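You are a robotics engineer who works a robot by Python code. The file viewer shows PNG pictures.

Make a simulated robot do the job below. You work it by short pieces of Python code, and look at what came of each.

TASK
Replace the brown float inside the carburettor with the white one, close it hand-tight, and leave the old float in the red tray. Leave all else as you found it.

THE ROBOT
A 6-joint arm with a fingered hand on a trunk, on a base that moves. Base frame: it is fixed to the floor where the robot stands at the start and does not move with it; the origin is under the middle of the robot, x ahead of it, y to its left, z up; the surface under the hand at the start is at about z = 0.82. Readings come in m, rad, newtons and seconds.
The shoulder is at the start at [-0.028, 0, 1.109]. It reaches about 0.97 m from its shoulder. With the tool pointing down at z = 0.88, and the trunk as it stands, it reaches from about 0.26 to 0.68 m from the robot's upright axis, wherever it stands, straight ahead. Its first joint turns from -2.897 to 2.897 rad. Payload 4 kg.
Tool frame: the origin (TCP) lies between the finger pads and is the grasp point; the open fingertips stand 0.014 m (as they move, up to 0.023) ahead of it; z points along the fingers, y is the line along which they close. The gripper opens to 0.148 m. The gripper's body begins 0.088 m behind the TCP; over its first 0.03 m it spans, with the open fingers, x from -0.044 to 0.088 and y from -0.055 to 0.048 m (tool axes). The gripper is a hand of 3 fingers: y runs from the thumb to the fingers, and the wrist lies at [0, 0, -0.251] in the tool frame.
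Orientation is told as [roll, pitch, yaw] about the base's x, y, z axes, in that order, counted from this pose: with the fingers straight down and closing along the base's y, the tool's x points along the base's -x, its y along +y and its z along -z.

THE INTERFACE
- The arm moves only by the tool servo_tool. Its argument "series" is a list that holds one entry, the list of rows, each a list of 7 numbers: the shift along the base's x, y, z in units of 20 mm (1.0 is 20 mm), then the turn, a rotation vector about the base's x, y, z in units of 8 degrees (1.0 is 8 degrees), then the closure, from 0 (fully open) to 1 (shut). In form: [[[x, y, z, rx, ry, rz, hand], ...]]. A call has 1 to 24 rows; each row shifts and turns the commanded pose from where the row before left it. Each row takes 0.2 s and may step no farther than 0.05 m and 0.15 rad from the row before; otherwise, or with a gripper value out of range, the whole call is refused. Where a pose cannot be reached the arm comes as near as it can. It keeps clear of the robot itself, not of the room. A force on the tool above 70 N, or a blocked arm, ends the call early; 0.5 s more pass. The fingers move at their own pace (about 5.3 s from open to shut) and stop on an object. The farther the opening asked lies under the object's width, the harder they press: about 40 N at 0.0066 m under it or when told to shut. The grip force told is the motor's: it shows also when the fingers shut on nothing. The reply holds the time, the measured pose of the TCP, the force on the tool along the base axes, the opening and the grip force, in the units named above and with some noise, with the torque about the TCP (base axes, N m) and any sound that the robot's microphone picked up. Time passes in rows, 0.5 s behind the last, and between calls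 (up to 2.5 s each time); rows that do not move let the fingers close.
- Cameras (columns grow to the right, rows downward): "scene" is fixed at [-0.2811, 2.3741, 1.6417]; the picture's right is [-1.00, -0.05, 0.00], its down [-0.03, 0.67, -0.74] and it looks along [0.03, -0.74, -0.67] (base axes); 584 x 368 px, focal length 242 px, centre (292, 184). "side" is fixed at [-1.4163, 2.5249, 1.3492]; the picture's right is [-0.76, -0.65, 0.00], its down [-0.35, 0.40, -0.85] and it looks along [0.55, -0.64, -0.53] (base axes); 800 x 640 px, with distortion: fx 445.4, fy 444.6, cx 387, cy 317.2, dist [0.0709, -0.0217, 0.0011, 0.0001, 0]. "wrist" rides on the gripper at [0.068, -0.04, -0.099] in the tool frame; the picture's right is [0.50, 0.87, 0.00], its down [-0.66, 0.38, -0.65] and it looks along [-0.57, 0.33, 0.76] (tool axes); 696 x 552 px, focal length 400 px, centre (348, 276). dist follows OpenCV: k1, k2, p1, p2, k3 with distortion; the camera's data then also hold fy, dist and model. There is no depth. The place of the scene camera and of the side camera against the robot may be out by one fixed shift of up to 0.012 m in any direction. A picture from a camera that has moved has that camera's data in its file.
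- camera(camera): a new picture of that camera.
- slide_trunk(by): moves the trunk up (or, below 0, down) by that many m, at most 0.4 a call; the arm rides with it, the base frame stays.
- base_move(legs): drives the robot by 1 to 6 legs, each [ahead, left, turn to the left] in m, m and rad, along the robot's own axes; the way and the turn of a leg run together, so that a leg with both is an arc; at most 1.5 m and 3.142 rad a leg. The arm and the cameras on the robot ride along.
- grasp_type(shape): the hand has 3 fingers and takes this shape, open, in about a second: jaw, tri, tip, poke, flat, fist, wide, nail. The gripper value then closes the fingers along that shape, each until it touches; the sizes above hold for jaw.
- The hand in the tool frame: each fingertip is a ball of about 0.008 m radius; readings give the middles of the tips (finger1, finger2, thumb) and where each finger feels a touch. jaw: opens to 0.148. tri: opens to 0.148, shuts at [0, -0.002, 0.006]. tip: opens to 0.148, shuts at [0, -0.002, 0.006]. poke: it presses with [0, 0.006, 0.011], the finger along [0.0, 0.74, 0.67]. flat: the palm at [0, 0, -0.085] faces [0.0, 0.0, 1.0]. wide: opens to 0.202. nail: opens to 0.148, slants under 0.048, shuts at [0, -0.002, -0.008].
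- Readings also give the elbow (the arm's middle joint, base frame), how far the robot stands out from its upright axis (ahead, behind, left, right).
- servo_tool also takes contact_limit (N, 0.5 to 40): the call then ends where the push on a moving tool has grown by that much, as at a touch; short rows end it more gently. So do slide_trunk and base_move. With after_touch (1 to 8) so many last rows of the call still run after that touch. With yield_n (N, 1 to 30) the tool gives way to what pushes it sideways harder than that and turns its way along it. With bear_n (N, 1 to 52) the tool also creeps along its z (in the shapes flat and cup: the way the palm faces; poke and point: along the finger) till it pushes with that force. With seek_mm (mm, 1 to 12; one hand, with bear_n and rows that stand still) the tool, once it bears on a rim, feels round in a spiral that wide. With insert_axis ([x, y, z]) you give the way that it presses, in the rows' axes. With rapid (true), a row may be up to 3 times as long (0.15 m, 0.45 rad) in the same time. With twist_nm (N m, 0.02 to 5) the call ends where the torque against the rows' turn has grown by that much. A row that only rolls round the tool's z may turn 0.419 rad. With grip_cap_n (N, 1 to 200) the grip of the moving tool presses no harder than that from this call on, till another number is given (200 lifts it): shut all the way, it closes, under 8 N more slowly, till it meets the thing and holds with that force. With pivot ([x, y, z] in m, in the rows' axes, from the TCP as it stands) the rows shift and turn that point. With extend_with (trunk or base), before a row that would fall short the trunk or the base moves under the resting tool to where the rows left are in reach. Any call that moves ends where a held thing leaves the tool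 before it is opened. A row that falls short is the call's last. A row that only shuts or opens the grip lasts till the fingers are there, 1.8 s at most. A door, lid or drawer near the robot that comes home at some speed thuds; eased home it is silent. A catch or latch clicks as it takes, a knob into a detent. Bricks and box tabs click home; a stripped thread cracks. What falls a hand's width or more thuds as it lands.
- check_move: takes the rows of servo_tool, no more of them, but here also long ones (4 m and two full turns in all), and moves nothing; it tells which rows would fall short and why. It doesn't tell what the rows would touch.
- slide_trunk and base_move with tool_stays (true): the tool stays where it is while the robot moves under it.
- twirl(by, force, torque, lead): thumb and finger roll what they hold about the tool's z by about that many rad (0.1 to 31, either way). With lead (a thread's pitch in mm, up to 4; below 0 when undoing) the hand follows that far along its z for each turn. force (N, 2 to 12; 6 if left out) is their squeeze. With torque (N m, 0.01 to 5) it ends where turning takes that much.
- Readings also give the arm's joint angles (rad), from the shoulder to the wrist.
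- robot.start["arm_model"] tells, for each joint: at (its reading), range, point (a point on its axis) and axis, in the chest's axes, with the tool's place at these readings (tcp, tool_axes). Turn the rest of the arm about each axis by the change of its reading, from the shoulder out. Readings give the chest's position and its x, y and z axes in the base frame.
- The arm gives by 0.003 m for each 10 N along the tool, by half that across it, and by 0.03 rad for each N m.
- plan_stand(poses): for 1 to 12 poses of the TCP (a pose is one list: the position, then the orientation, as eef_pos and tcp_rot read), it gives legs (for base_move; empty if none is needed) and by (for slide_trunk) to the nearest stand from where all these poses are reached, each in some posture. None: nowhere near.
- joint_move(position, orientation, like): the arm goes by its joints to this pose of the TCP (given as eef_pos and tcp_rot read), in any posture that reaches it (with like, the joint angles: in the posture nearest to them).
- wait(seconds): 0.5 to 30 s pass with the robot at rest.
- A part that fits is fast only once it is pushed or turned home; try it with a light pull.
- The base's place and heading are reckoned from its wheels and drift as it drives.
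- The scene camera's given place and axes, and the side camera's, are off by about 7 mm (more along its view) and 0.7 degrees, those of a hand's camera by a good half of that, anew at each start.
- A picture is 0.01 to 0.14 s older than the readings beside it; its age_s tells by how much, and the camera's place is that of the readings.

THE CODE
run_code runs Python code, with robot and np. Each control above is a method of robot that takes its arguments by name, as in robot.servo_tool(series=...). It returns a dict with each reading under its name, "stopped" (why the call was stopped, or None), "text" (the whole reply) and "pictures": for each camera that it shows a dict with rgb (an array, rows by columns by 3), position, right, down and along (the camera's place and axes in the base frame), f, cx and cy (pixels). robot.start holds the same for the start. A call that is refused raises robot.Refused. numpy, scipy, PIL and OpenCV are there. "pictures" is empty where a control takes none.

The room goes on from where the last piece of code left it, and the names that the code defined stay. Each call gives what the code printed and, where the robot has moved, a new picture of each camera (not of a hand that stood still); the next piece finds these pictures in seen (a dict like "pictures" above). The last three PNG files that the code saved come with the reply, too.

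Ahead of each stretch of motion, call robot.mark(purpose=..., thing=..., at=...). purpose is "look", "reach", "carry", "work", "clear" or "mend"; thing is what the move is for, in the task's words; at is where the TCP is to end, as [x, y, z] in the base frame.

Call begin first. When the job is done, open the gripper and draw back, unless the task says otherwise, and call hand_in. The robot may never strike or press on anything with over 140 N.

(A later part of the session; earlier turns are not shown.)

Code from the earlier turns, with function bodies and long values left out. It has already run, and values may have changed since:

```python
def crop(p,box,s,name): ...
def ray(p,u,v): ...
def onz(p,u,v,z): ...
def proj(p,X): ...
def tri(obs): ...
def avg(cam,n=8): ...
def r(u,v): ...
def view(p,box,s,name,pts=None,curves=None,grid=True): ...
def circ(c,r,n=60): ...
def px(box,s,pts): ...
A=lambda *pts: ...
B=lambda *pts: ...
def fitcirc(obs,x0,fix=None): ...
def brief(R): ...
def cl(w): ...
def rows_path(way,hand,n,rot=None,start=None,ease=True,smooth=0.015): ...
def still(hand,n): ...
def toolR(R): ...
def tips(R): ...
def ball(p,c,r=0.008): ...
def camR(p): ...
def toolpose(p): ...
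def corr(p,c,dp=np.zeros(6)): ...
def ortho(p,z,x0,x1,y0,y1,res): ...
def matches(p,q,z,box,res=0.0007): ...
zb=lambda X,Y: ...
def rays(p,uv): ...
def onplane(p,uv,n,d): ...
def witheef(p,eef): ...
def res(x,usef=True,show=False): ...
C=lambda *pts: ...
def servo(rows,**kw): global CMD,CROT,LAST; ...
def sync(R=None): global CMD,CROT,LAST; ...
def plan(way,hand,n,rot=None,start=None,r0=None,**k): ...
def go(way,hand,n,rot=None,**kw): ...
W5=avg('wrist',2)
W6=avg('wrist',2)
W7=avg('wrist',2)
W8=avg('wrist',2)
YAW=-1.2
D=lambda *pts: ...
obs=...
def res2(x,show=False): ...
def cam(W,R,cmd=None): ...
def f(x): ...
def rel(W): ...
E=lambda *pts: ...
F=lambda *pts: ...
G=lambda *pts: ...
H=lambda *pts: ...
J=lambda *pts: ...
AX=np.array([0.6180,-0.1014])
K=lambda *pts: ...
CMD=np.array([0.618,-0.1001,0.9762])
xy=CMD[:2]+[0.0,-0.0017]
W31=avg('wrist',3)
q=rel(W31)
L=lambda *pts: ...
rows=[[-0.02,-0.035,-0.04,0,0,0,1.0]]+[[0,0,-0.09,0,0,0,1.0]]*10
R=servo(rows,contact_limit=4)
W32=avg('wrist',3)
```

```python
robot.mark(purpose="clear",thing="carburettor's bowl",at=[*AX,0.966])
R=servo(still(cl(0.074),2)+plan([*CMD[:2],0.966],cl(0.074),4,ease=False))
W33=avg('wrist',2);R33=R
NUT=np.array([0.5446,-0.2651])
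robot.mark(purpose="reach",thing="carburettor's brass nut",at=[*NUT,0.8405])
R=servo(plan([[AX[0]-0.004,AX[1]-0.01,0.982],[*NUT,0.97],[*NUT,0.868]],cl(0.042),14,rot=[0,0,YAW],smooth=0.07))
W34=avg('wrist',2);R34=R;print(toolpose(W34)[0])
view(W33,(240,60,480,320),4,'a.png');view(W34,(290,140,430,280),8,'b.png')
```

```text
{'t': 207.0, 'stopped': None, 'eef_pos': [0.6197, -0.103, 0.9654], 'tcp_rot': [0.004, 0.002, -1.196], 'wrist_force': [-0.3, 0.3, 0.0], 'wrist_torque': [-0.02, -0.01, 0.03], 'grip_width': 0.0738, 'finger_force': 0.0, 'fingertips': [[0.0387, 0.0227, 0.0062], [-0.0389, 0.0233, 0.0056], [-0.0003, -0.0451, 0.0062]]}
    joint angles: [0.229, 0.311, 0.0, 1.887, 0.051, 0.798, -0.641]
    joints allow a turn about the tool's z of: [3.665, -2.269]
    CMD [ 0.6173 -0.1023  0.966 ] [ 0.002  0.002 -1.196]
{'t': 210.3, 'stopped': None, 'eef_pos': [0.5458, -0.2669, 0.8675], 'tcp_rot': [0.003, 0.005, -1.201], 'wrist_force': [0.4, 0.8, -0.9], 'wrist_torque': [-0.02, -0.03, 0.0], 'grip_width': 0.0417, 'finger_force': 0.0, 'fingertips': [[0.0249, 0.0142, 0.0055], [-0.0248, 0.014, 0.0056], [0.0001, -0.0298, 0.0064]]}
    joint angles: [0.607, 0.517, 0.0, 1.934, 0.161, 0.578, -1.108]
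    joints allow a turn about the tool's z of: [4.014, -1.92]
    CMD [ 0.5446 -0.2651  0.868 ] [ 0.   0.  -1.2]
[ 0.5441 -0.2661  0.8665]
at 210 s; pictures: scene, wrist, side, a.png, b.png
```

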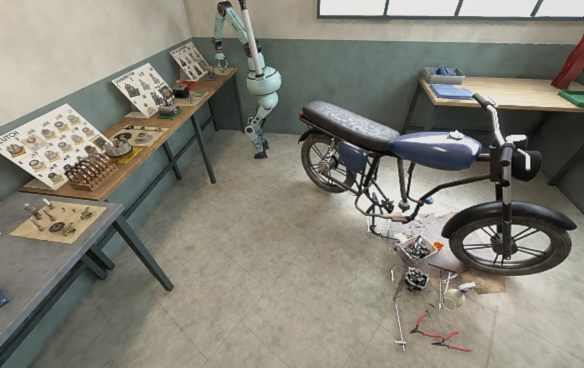

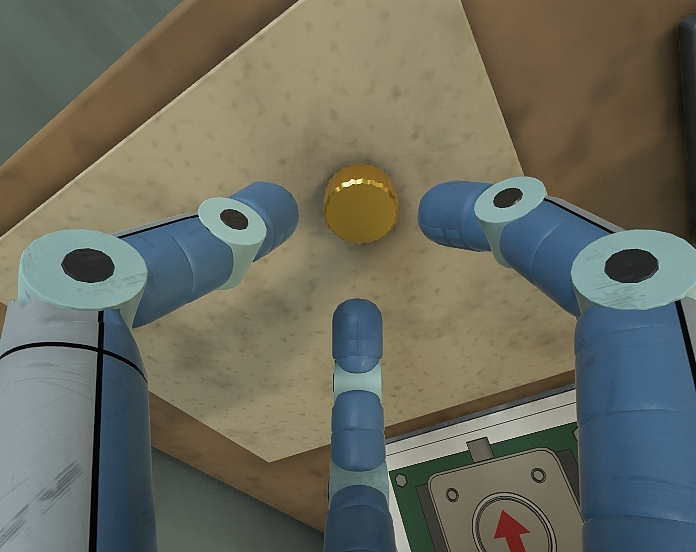

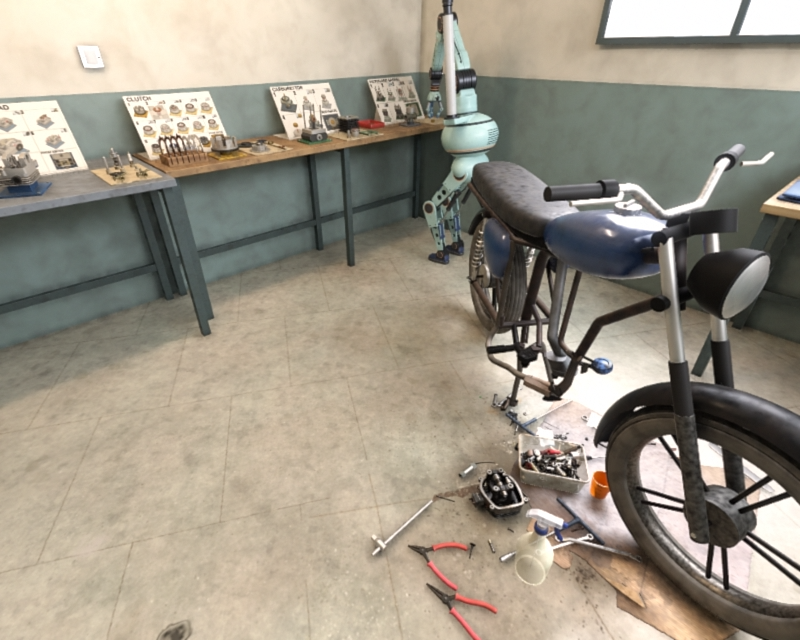

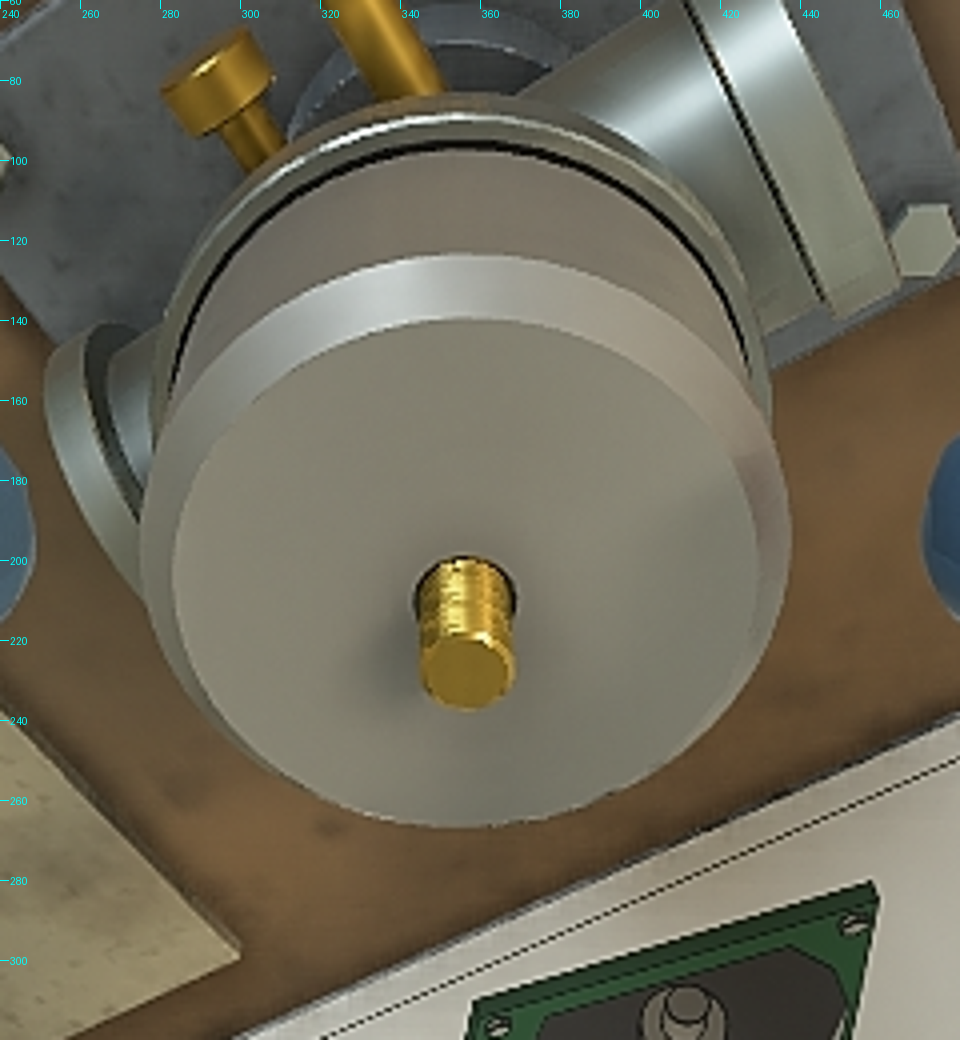

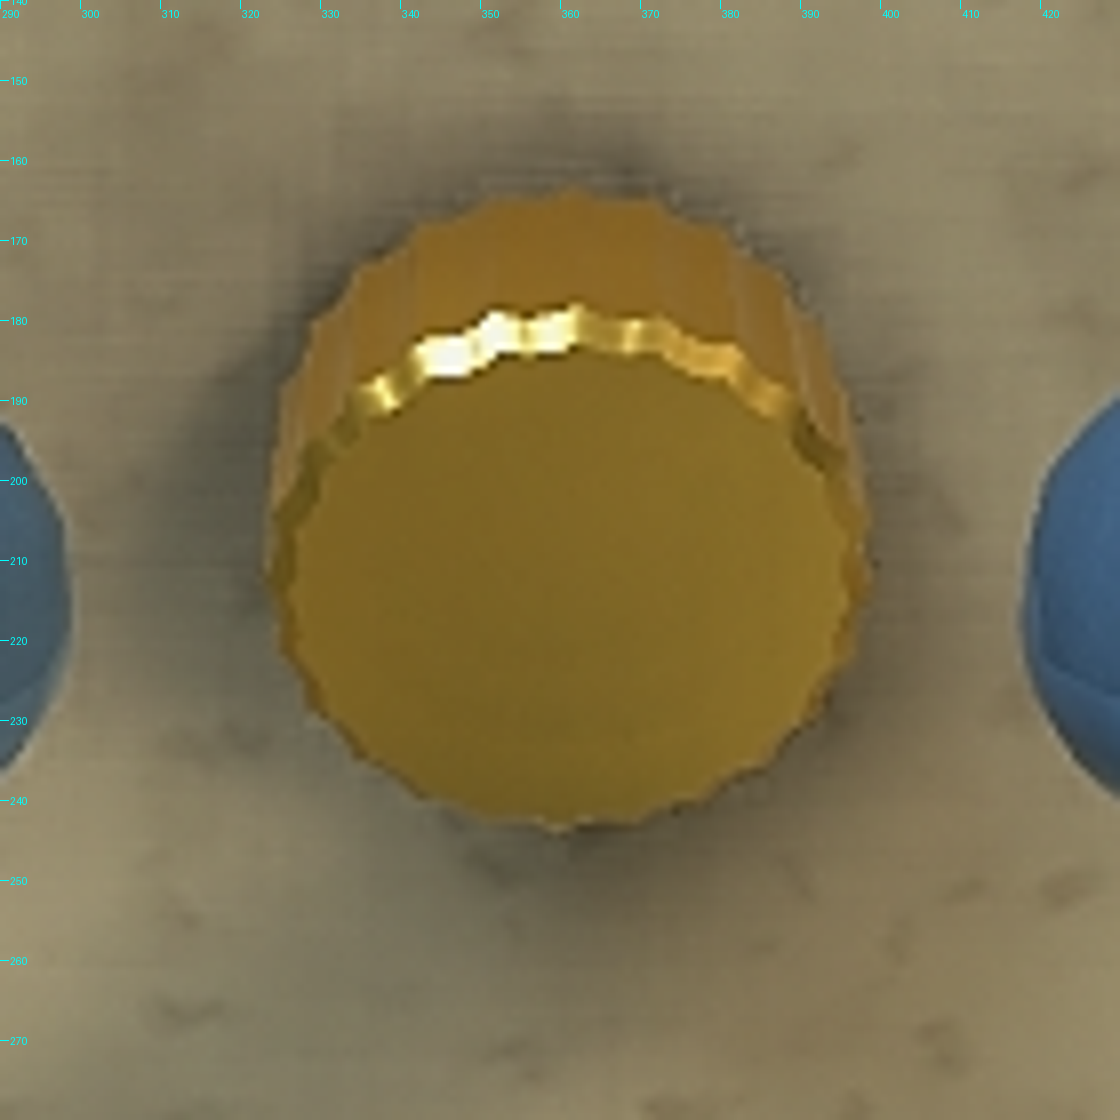

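```python
N=lambda *pts:px((290,140),8,pts)
CMD=np.array([0.5448,-0.2661,0.8673])
c,sd=fitcirc([(rel(W34),N((268,575),(868,575),(570,318),(560,828)))],[0,0,-.03,.013],{2:0.8402-0.8672});print(c,sd)
tgt=np.r_[CMD[:2]+c[:2],0.8412]
R=servo(plan(tgt,cl(0.038),6),contact_limit=2.5)
R=servo(still(1.0,3),grip_cap_n=8)
W35=avg('wrist',2);R35=R;print(toolpose(W35)[0])
if R['grip_width']>0.018:
    robot.mark(purpose="carry",thing="carburettor's brass nut",at=[*AX,0.956])
    R=servo(plan([[*CMD[:2],0.982],[*AX,0.982],[*AX,0.970]],1.0,16,rot=[0,0,YAW],smooth=0.06))
W36=avg('wrist',3);R36=R;print(toolpose(W36)[0])
view(W35,(240,80,480,340),4,'b.png');view(W36,(240,60,480,320),5,'a.png')
```

```text
[ 0.      0.0021 -0.027   0.0132] 8.811871828751145e-05
{'t': 212.0, 'stopped': None, 'eef_pos': [0.5454, -0.2625, 0.84], 'tcp_rot': [0.003, 0.005, -1.203], 'wrist_force': [-0.6, 0.5, 0.0], 'wrist_torque': [0.01, -0.01, 0.0], 'grip_width': 0.0373, 'finger_force': 0.1, 'fingertips': [[0.0226, 0.0142, 0.0062], [-0.0225, 0.0134, 0.006], [-0.0004, -0.0274, 0.0065]]}
    joint angles: [0.599, 0.571, 0.0, 1.937, 0.175, 0.52, -1.115]
    joints allow a turn about the tool's z of: [4.014, -1.92]
    CMD [ 0.5448 -0.264   0.8412] [ 0.   0.  -1.2]
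{'t': 213.6, 'stopped': None, 'eef_pos': [0.5454, -0.2625, 0.8399], 'tcp_rot': [0.003, 0.005, -1.201], 'wrist_force': [0.2, -0.8, -0.5], 'wrist_torque': [0.01, -0.02, 0.05], 'grip_width': 0.0203, 'finger_force': 5.4, 'fingertips': [[0.0159, 0.0106, 0.0059], [-0.0165, 0.0095, 0.0051], [-0.0005, -0.0181, 0.0062]]}
    mean force: [-0.13, -0.06, 0.04]
    touch: [[0.0108, 0.007, 0.0062], [-0.0109, 0.0066, 0.0063], [0.0005, -0.012, 0.0061]]
    joint angles: [0.599, 0.571, 0.0, 1.937, 0.175, 0.52, -1.115]
    joints allow a turn about the tool's z of: [4.014, -1.92]
    CMD [ 0.5448 -0.264   0.8412] [ 0.   0.  -1.2]
[ 0.5466 -0.2636  0.8417]
{'t': 217.1, 'stopped': None, 'eef_pos': [0.6189, -0.1036, 0.9698], 'tcp_rot': [0.001, -0.001, -1.205], 'wrist_force': [-0.2, 0.9, -0.9], 'wrist_torque': [-0.02, -0.01, 0.0], 'grip_width': 0.0204, 'finger_force': 5.0, 'fingertips': [[0.0159, 0.0106, 0.0059], [-0.0165, 0.0095, 0.0051], [-0.0005, -0.0181, 0.0062]]}
    touch: [[0.0109, 0.0067, 0.0063], [-0.0114, 0.0075, 0.007], [0.0006, -0.0128, 0.0052]]
    joint angles: [0.225, 0.305, 0.0, 1.881, 0.044, 0.812, -0.621]
    joints allow a turn about the tool's z of: [3.491, -2.269]
    CMD [ 0.618  -0.1014  0.97  ] [ 0.   0.  -1.2]
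[ 0.6177 -0.1017  0.9691]
at 217 s; pictures: scene, wrist, side, b.png, a.png
```

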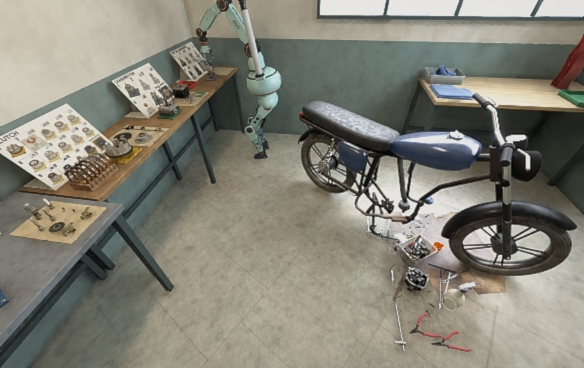

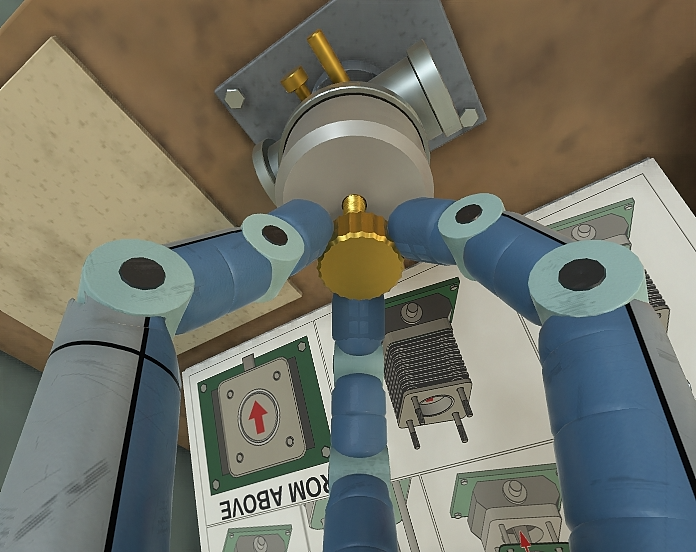

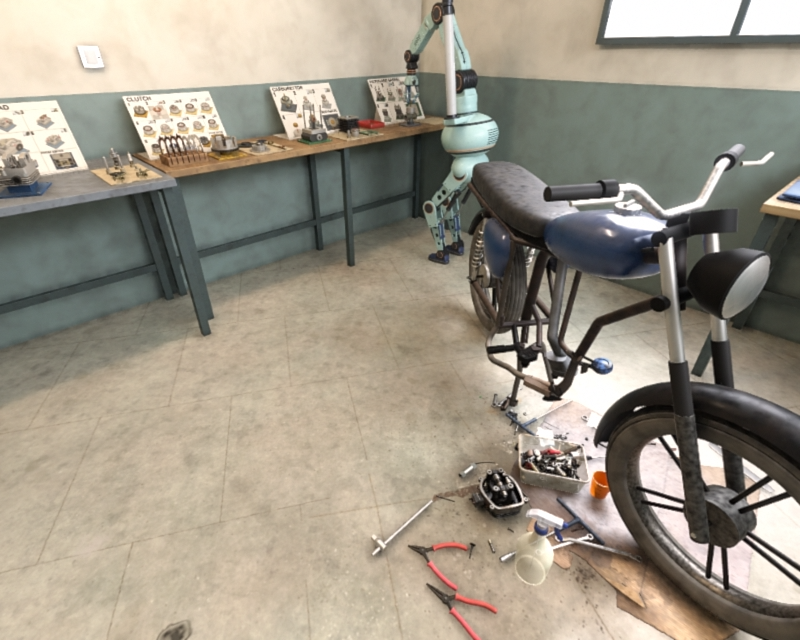

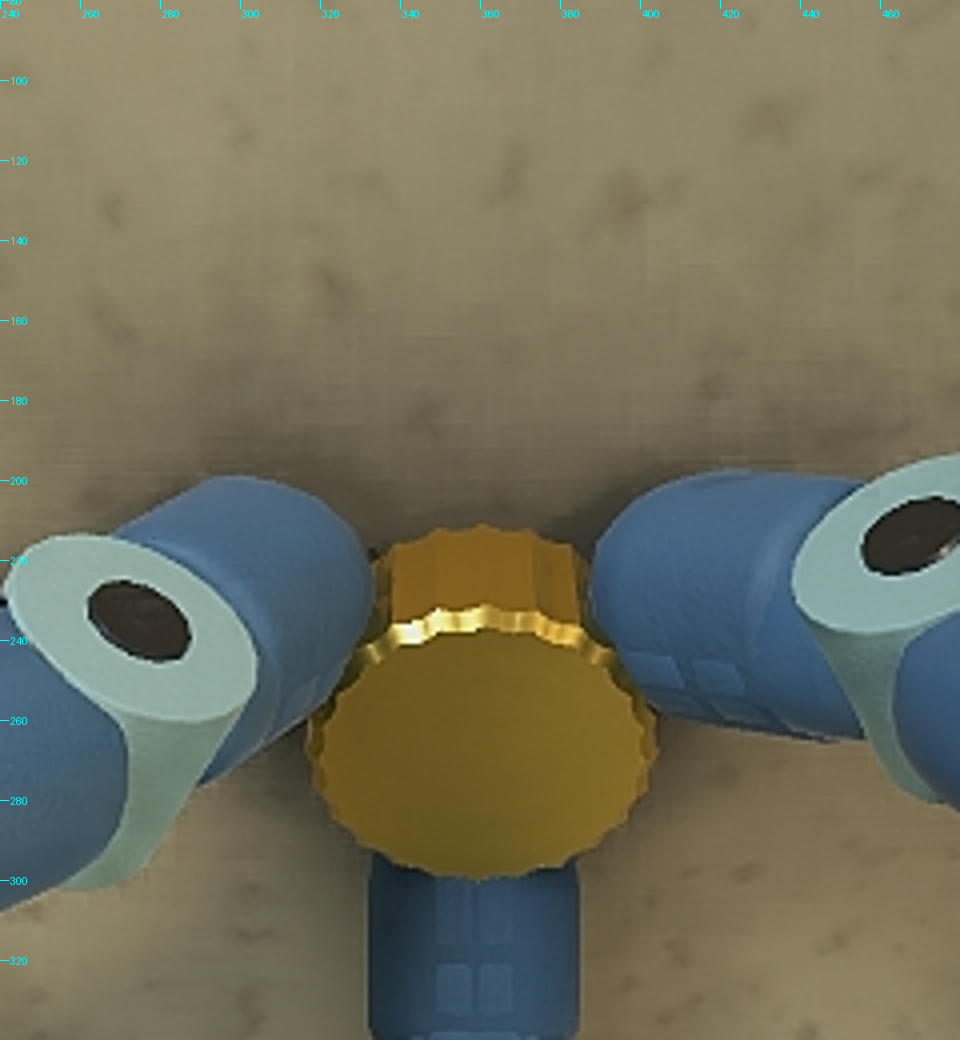

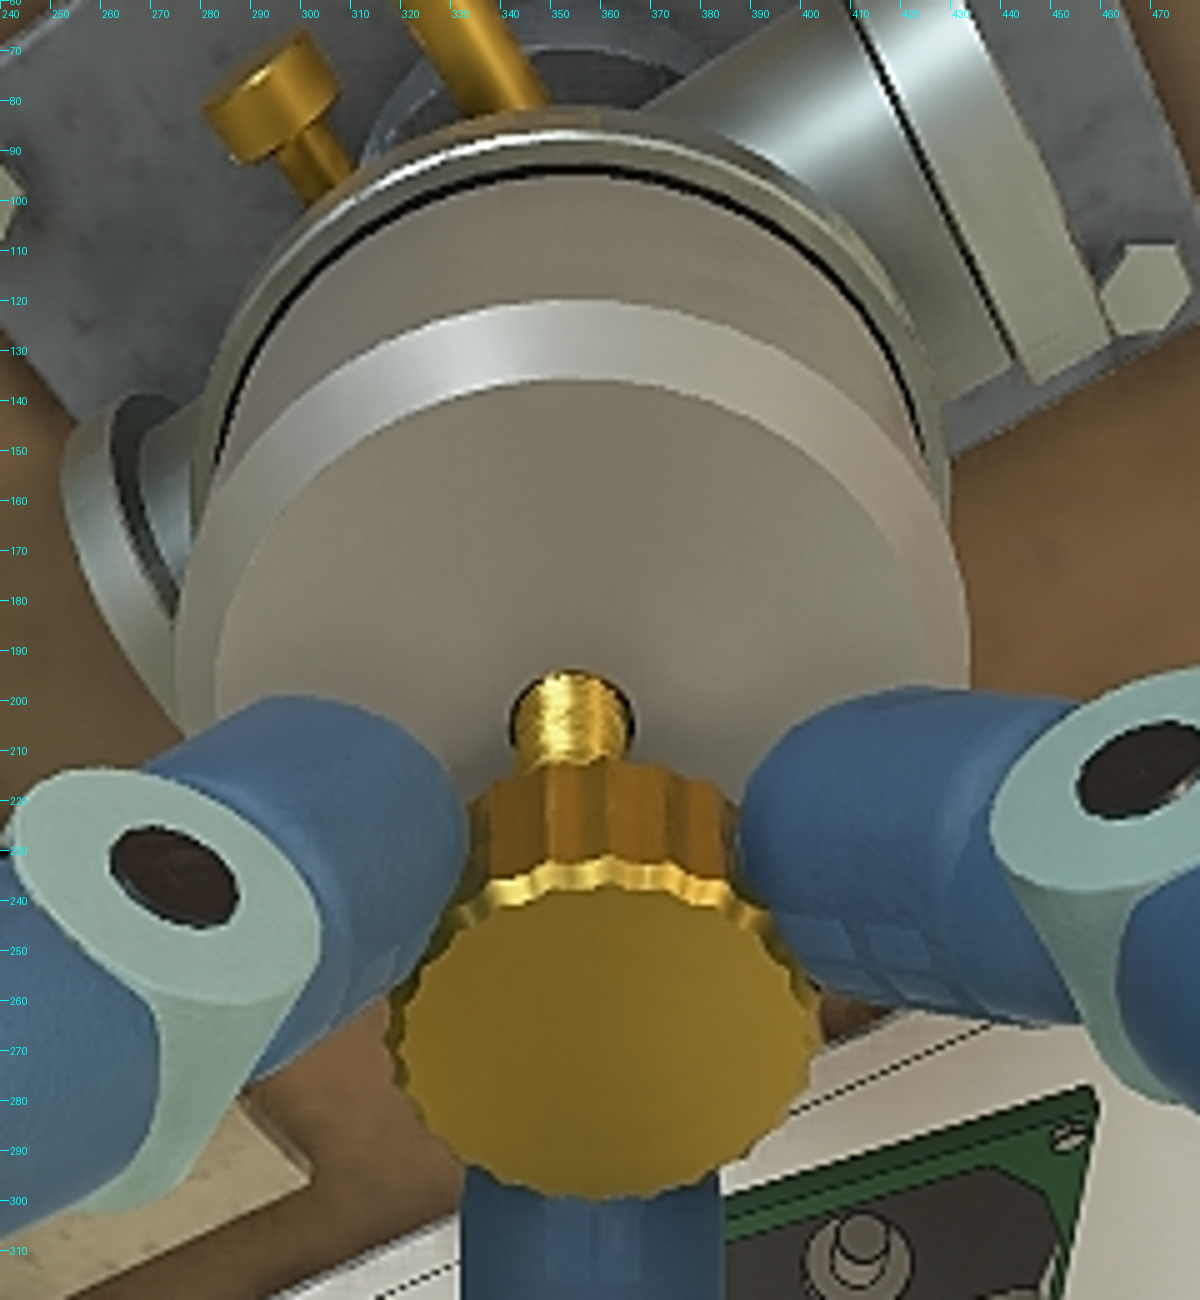

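```python
q=rel(W36)
for zz in(.9688,.9698):
    print('hole',fitcirc([(q,E((509,725),(636,725),(572,669)))],[0,0,0,.005],{2:.9350-zz,3:.0048})[0],'top',fitcirc([(q,E((215,690),(575,378),(925,670),(300,478),(850,482)))],[0,0,0,.026],{2:.935-zz})[0])
nt=E((386,1040),(824,1035),(608,865),(600,1200))
for z in(-.001,0,.001):print('nut',fitcirc([(q,nt)],[0,0,0,.013],{2:z})[0])
q=rel(W5);print('ref',fitcirc([(q,obs['nut'][4])],[0,0,0,.013],{2:0})[0],fitcirc([(q,obs['top'][4])],[0,0,0,.026],{2:-.015})[0])
q=rel(W8);print('ref8',fitcirc([(q,D((373,950),(819,945),(600,781),(595,1116)))],[0,0,0,.013],{3:.0131})[0],fitcirc([(q,obs['top'][7])],[0,0,0,.026],{3:.0263})[0])
```

```text
hole [-0.0009 -0.0003 -0.0338  0.0048] top [-0.0013 -0.0002 -0.0338  0.0261]
hole [-0.0005 -0.0006 -0.0348  0.0048] top [-0.0009 -0.0006 -0.0348  0.0263]
nut [ 0.0027 -0.0009 -0.001   0.0136]
nut [ 0.002  -0.0004  0.      0.0135]
nut [0.0014 0.0001 0.001  0.0133]
ref [ 0.0004 -0.0003  0.      0.0131] [-0.0004 -0.0007 -0.015   0.0256]
ref8 [-0.0004 -0.0001  0.004   0.0131] [-0.0007  0.0013 -0.0264  0.0263]
at 217 s; pictures: none, as the robot has not moved
```

```python
CMD=np.array([0.6183,-0.1020,0.9695])
xy=CMD[:2]+[-0.0015,-0.0008]
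rows=plan([*xy,0.963],1.0,3,ease=False)+[[0,0,-0.06,0,0,0,1.0]]*9
R=servo(rows,contact_limit=2.5)
W37=avg('wrist',3);R37=R;print(toolpose(W37)[0])
view(W37,(240,80,480,340),5,'a.png')
```

```text
{'t': 220.3, 'stopped': "stopped in row 12: the force on the tool changed by as much as was asked; the commanded pose now lies on the row's line, as far along as the tool got", 'eef_pos': [0.6172, -0.1016, 0.9532], 'tcp_rot': [0.001, -0.001, -1.203], 'wrist_force': [0.4, 0.0, 0.5], 'wrist_torque': [0.01, 0.02, -0.02], 'grip_width': 0.0214, 'finger_force': 5.9, 'fingertips': [[0.0157, 0.0087, 0.0041], [-0.0157, 0.0091, 0.005], [-0.0005, -0.0181, 0.0062]]}
    touch: [[0.0104, 0.006, 0.0051], [-0.0109, 0.0073, 0.0052], [-0.0003, -0.0117, 0.0058]]
    joint angles: [0.225, 0.326, 0.0, 1.901, 0.045, 0.771, -0.627]
    joints allow a turn about the tool's z of: [3.665, -2.269]
    stopped in row 12: the force on the tool changed by as much as was asked; the commanded pose now lies on the row's line, as far along as the tool got
    CMD [ 0.6171 -0.1018  0.9532] [ 0.001 -0.001 -1.203]
[ 0.617  -0.1021  0.9533]
at 220 s; pictures: scene, wrist, side, a.png
```

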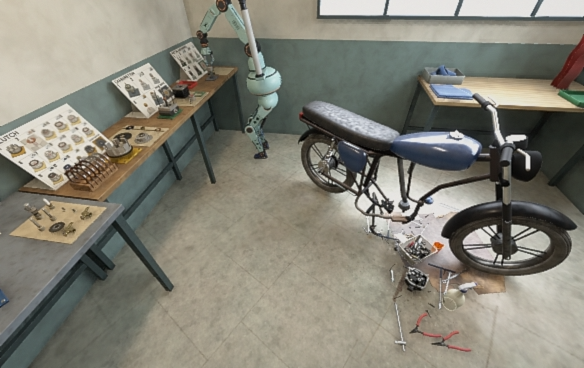

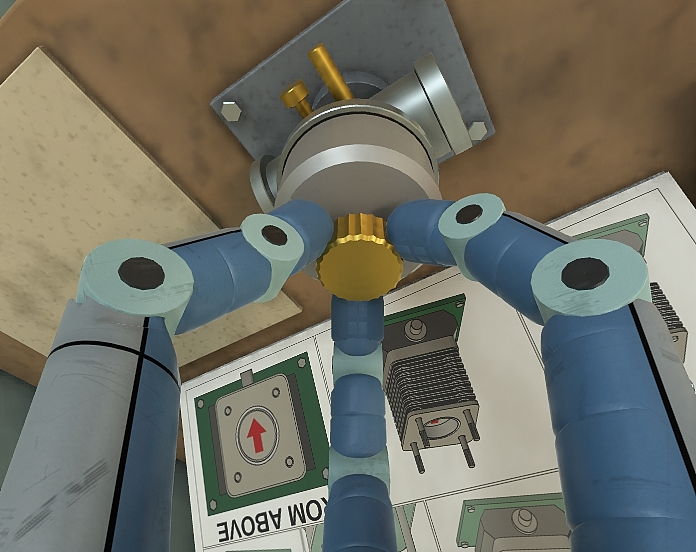

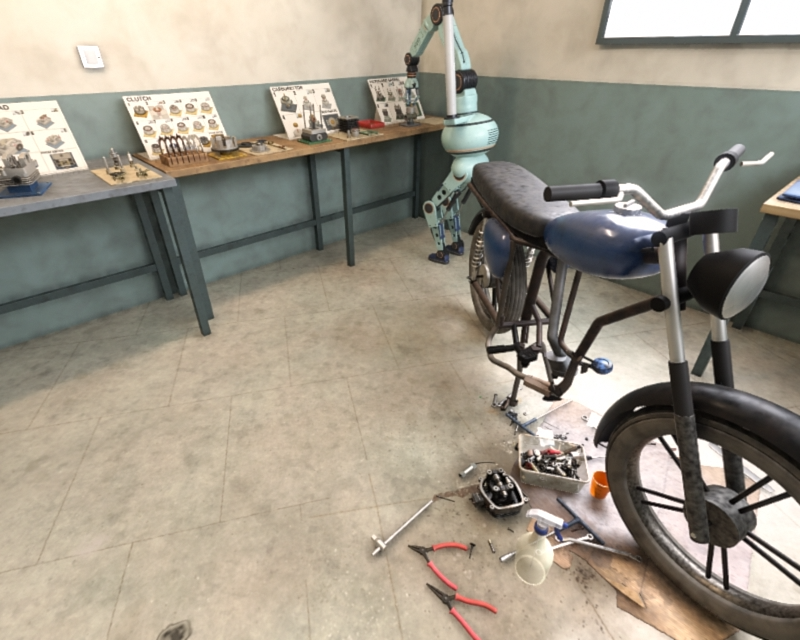

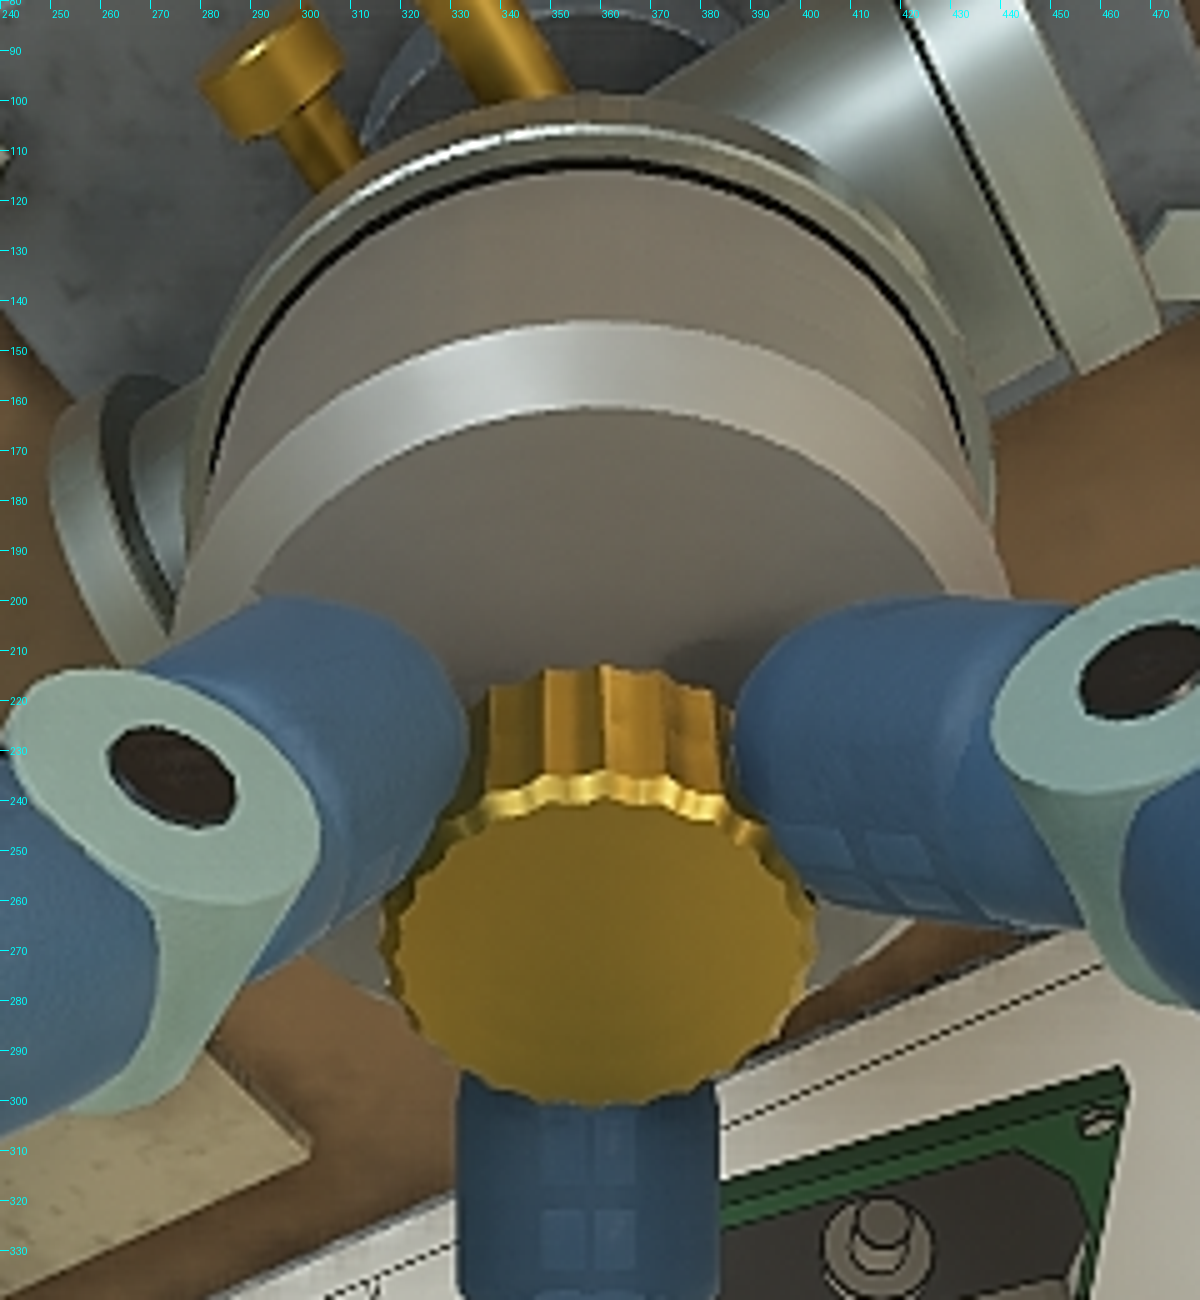

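```python
robot.mark(purpose="work",thing="carburettor's brass nut",at=[*AX,0.950])
R=robot.twirl(by=15,force=7,lead=1.0);brief(R);sync(R);print(CMD)
W38=avg('wrist',2);R38=R
view(W38,(240,80,480,340),5,'a.png')
```

```text
{'t': 260.7, 'stopped': None, 'eef_pos': [0.6166, -0.1019, 0.9507], 'tcp_rot': [-0.01, -0.012, 2.645], 'wrist_force': [-0.3, -0.1, 0.4], 'wrist_torque': [0.01, -0.01, 0.0], 'grip_width': 0.0292, 'finger_force': 0.0, 'fingertips': [[0.0195, 0.0108, 0.0049], [-0.0194, 0.012, 0.0065], [-0.0001, -0.0232, 0.0067]]}
    mean force: [0.1, -0.21, -0.15]
    joint angles: [0.232, 0.34, 0.0, 1.892, 0.068, 0.777, 1.789]
    fingers rolled: 14.992
    strokes: 6
[ 0.6166 -0.102   0.9507]
at 261 s; pictures: scene, wrist, side, a.png
```

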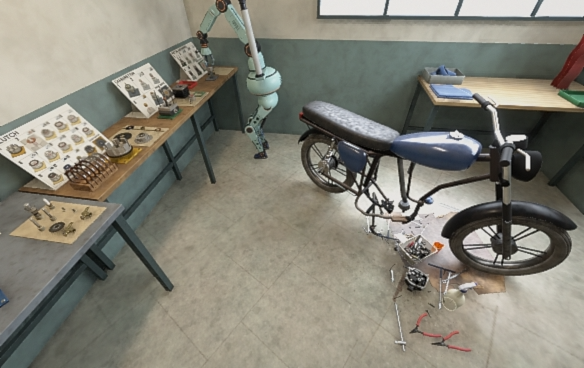

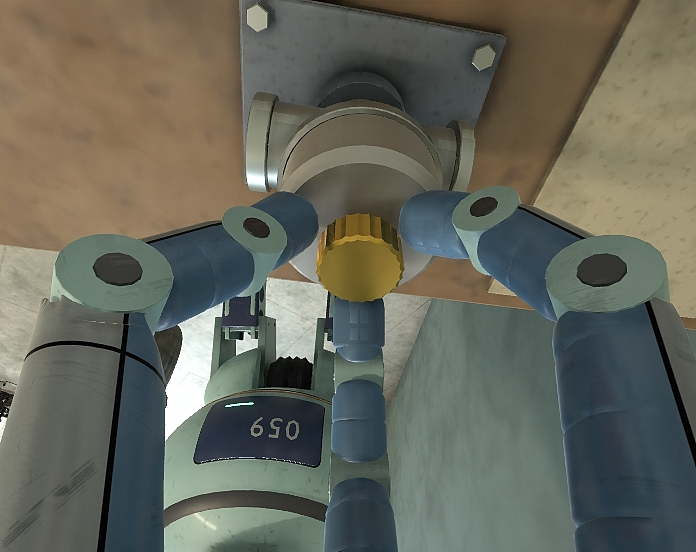

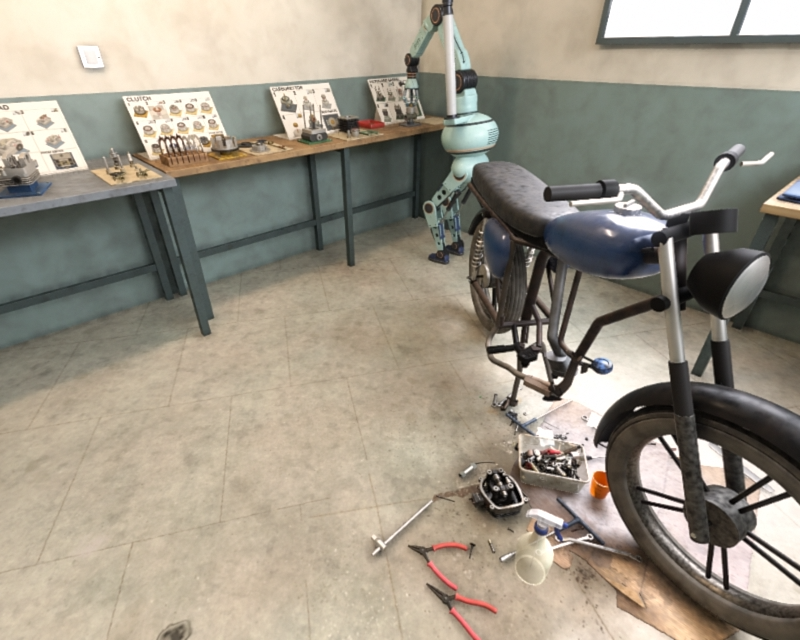

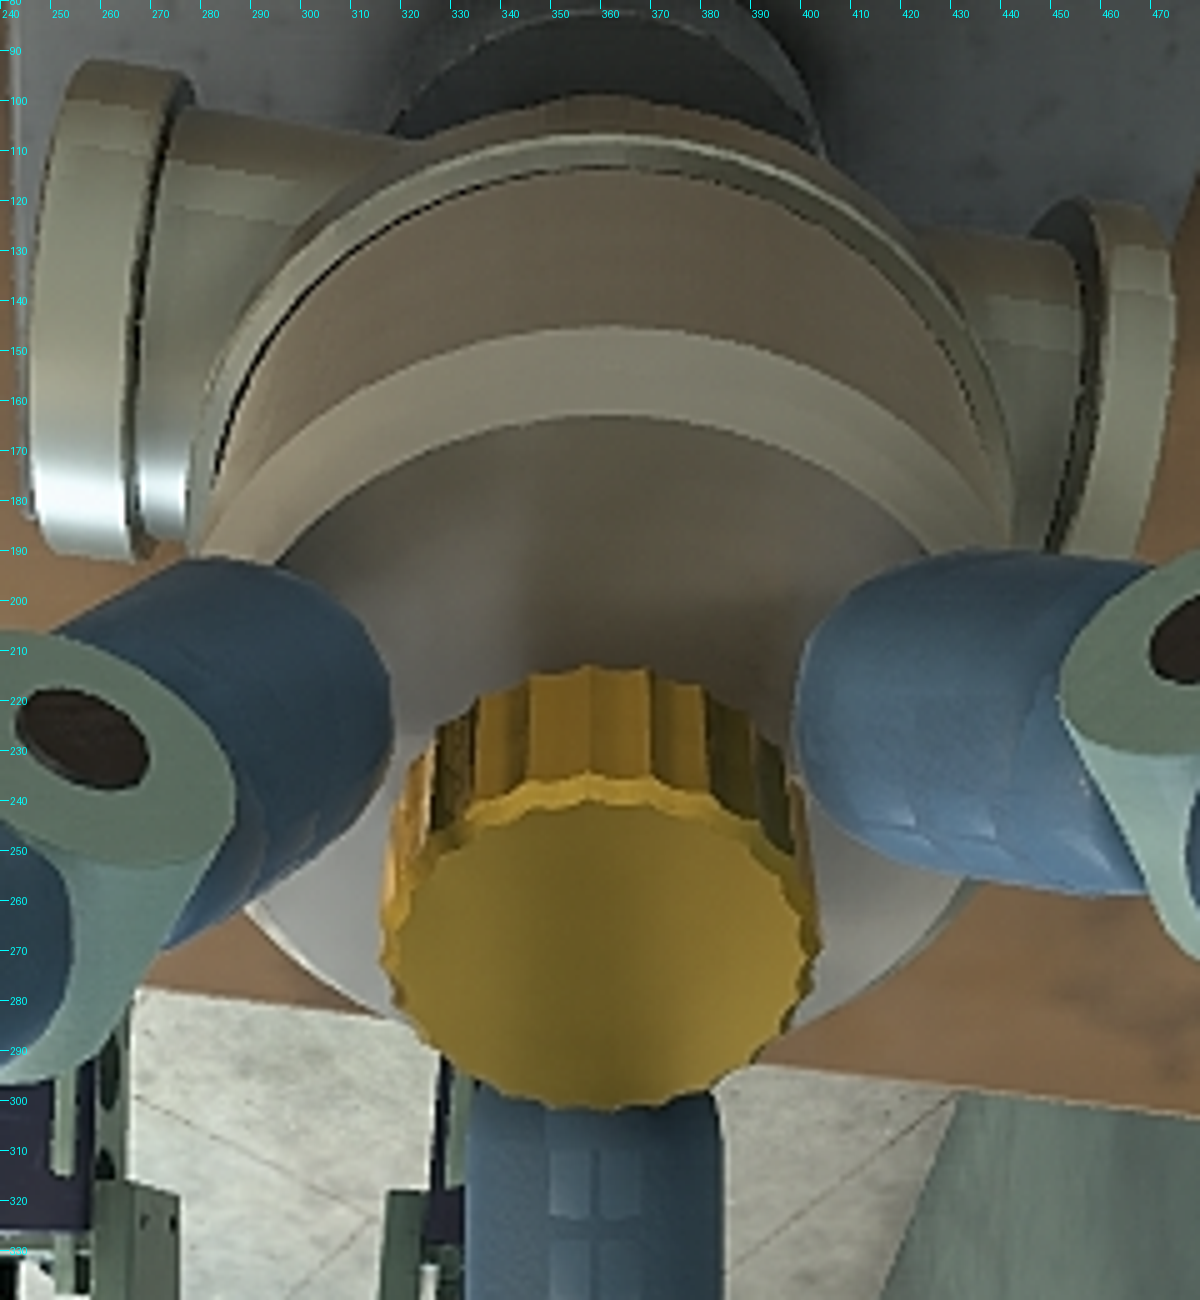

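```python
def nuth(W,gas,nut):
    q=rel(W);g=fitcirc([(q,gas)],[0,0,-.045,.0306],{3:.0306})[0];n=fitcirc([(q,nut)],[0,0,0,.013],{0:g[0],1:g[1]})[0]
    g2=fitcirc([(q,gas)],[0,0,-.045,.0306],{0:0,1:0,3:.0306})[0];n2=fitcirc([(q,nut)],[0,0,0,.013],{0:0,1:0})[0]
    return np.round([n[2]-g[2],n2[2]-g2[2],g2[2]],4)
print('seated',nuth(W5,D((189,462),(578,158),(964,452)),D((363,915),(580,1080),(800,905),(580,742))))
print('1 turn',nuth(W6,D((186,482),(575,169),(957,460)),D((361,935),(580,1099),(801,925),(580,761))))
print('3.6',nuth(W7,D((200,480),(585,163),(958,445)),D((379,945),(595,1108),(819,935),(598,768))))
print('put on',nuth(W37,D((208,470),(590,157),(968,445)),D((380,945),(595,1108),(817,935),(600,771))))
print('now',nuth(W38,D((214,470),(605,164),(990,450)),D((379,950),(600,1110),(822,945),(600,773))))
```

```text
seated [ 0.0455  0.0453 -0.0452]
1 turn [ 0.0469  0.0454 -0.0435]
3.6 [ 0.0502  0.0483 -0.0456]
put on [ 0.0504  0.0485 -0.0457]
now [ 0.0474  0.0466 -0.0435]
at 261 s; pictures: none, as the robot has not moved
```

```python
R=robot.twirl(by=18,force=10,torque=0.25,lead=0.3);brief(R);sync(R);print(CMD)
W39=avg('wrist',2);R39=R
view(W39,(240,80,480,340),5,'a.png')
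```

```text
{'t': 316.5, 'stopped': 'the twist at the wrist rose to the torque asked for', 'eef_pos': [0.6183, -0.1013, 0.949], 'tcp_rot': [-0.01, -0.013, 1.827], 'wrist_force': [0.0, 0.1, 0.7], 'wrist_torque': [0.0, -0.01, 0.01], 'grip_width': 0.0272, 'finger_force': 0.0, 'fingertips': [[0.0182, 0.0093, 0.0043], [-0.0178, 0.012, 0.0064], [-0.0003, -0.021, 0.0056]]}
    mean force: [-0.09, -0.49, 0.72]
    touch: [[0.0142, 0.0106, 0.0133], -, -]
    joint angles: [0.236, 0.337, 0.0, 1.902, 0.075, 0.759, 2.595]
    fingers rolled: 13.195
    strokes: 7
    stopped: the twist at the wrist rose to the torque asked for
[ 0.6178 -0.1019  0.9493]
at 317 s; pictures: scene, wrist, side, a.png
```

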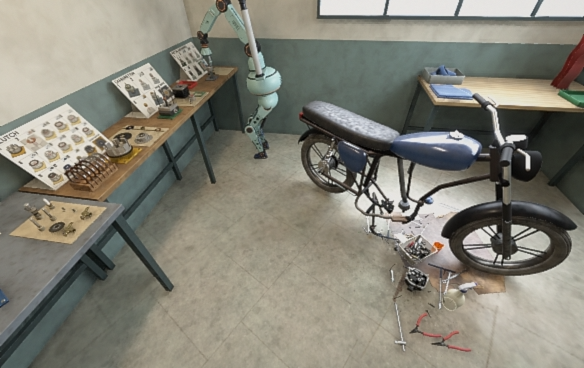

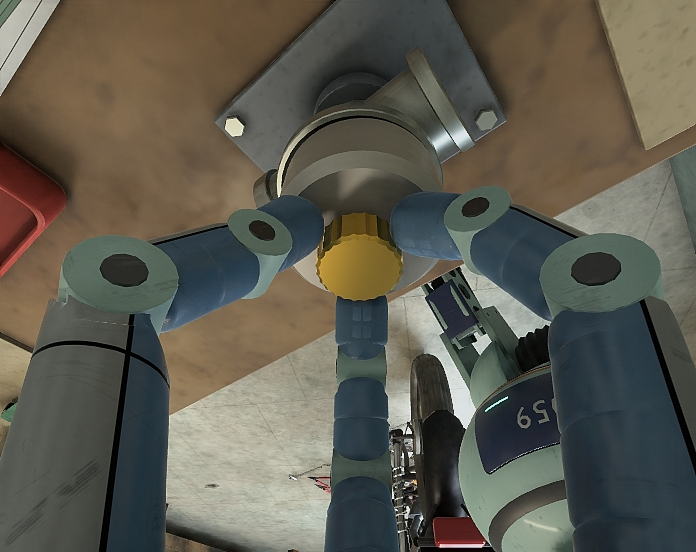

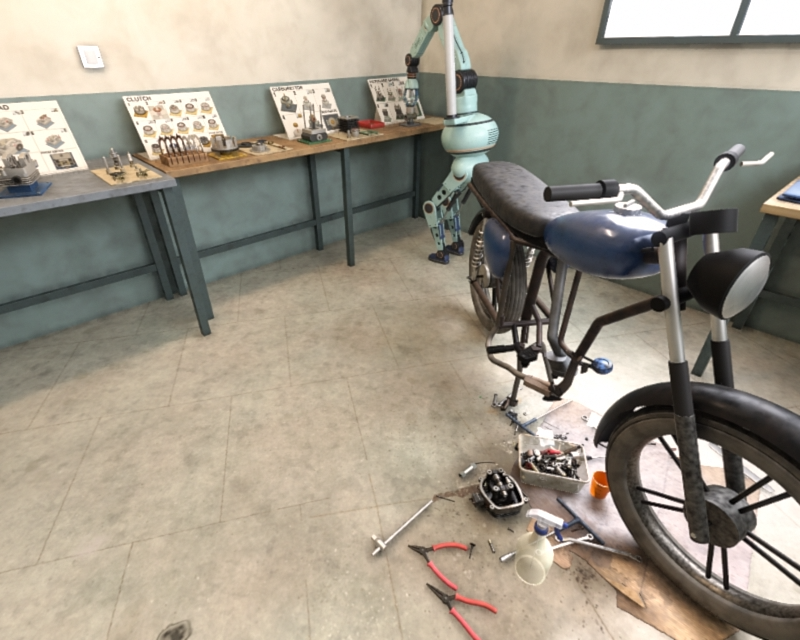

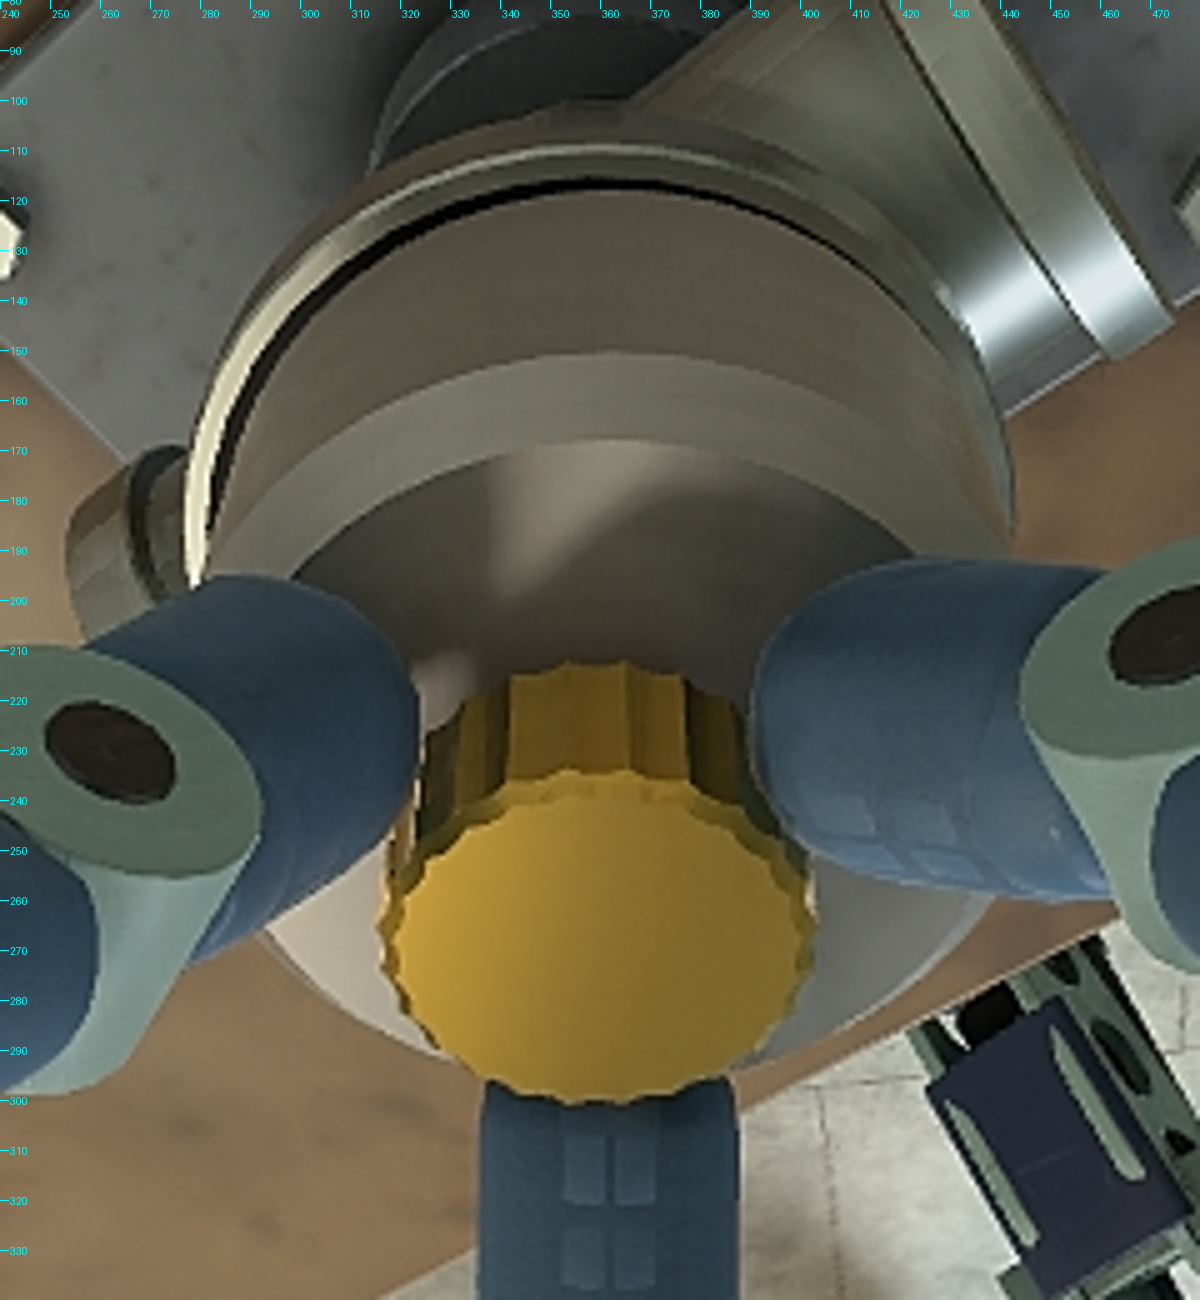

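```python
print('seated at start',nuth(W5,D((189,462),(578,158),(964,452)),D((363,915),(580,1080),(800,905),(580,742))))
print('now',nuth(W39,D((207,520),(600,177),(935,340),(300,303)),D((377,930),(595,1106),(819,930),(597,770))))
def h2(W,top,nut):
    q=rel(W);g=fitcirc([(q,top)],[0,0,-.015,.026],{3:.0263})[0];n=fitcirc([(q,nut)],[0,0,0,.013],{0:g[0],1:g[1]})[0];return n[2]-g[2],g
print(h2(W5,obs['top'][4]+D((300,965),(880,950)),D((363,915),(580,1080),(800,905),(580,742))))
print(h2(W39,D((620,438),(300,572),(900,543),(320,978),(900,985)),D((377,930),(595,1106),(819,930),(597,770))))
```

```text
seated at start [ 0.0455  0.0453 -0.0452]
now [ 0.0455  0.0436 -0.0409]
(np.float64(0.015341887122812346), array([ 0.0006,  0.    , -0.0159,  0.0263]))
(np.float64(0.015105885183944508), array([-0.0023,  0.0001, -0.0144,  0.0263]))
at 317 s; pictures: none, as the robot has not moved
```

```python
END=[0.61,-0.075,1.09]
robot.mark(purpose="clear",thing="carburettor",at=END)
p1=CMD+[0,0,0.006]
rows=plan(p1,cl(0.04),2,ease=False)+plan([p1+[0,0,0.05],END],0.0,18,start=p1,smooth=0.04)
print(robot.check_move(series=[rows])['text'])
R=servo(rows)
W40=avg('wrist',2);S1=avg('side',4);C1=avg('scene',4)
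view(W40,(255,0,465,170),6,'a.png')
crop(S1,(250,50,480,180),6,'b.png');crop(C1,(90,10,290,150),7,'c.png')
```

```text
every row is in reach
fingertips at the last pose, as now bent (base frame): [[0.606, -0.095, 1.084], [0.594, -0.061, 1.084], [0.63, -0.07, 1.084]]
{'t': 321.0, 'stopped': None, 'eef_pos': [0.6102, -0.0744, 1.0901], 'tcp_rot': [-0.01, -0.013, 1.827], 'wrist_force': [0.3, -0.4, 1.2], 'wrist_torque': [0.0, -0.02, 0.0], 'grip_width': 0.1473, 'finger_force': 0.0, 'fingertips': [[0.0704, 0.0405, 0.0062], [-0.0711, 0.0416, 0.0058], [-0.0006, -0.0826, 0.0048]]}
    joint angles: [0.187, 0.117, 0.0, 1.775, 0.049, 1.103, 2.676]
    joints allow a turn about the tool's z of: [0.349, -5.585]
    CMD [ 0.61  -0.075  1.09 ] [-0.01  -0.013  1.827]
at 321 s; pictures: scene, wrist, side, a.png, b.png, c.png
```

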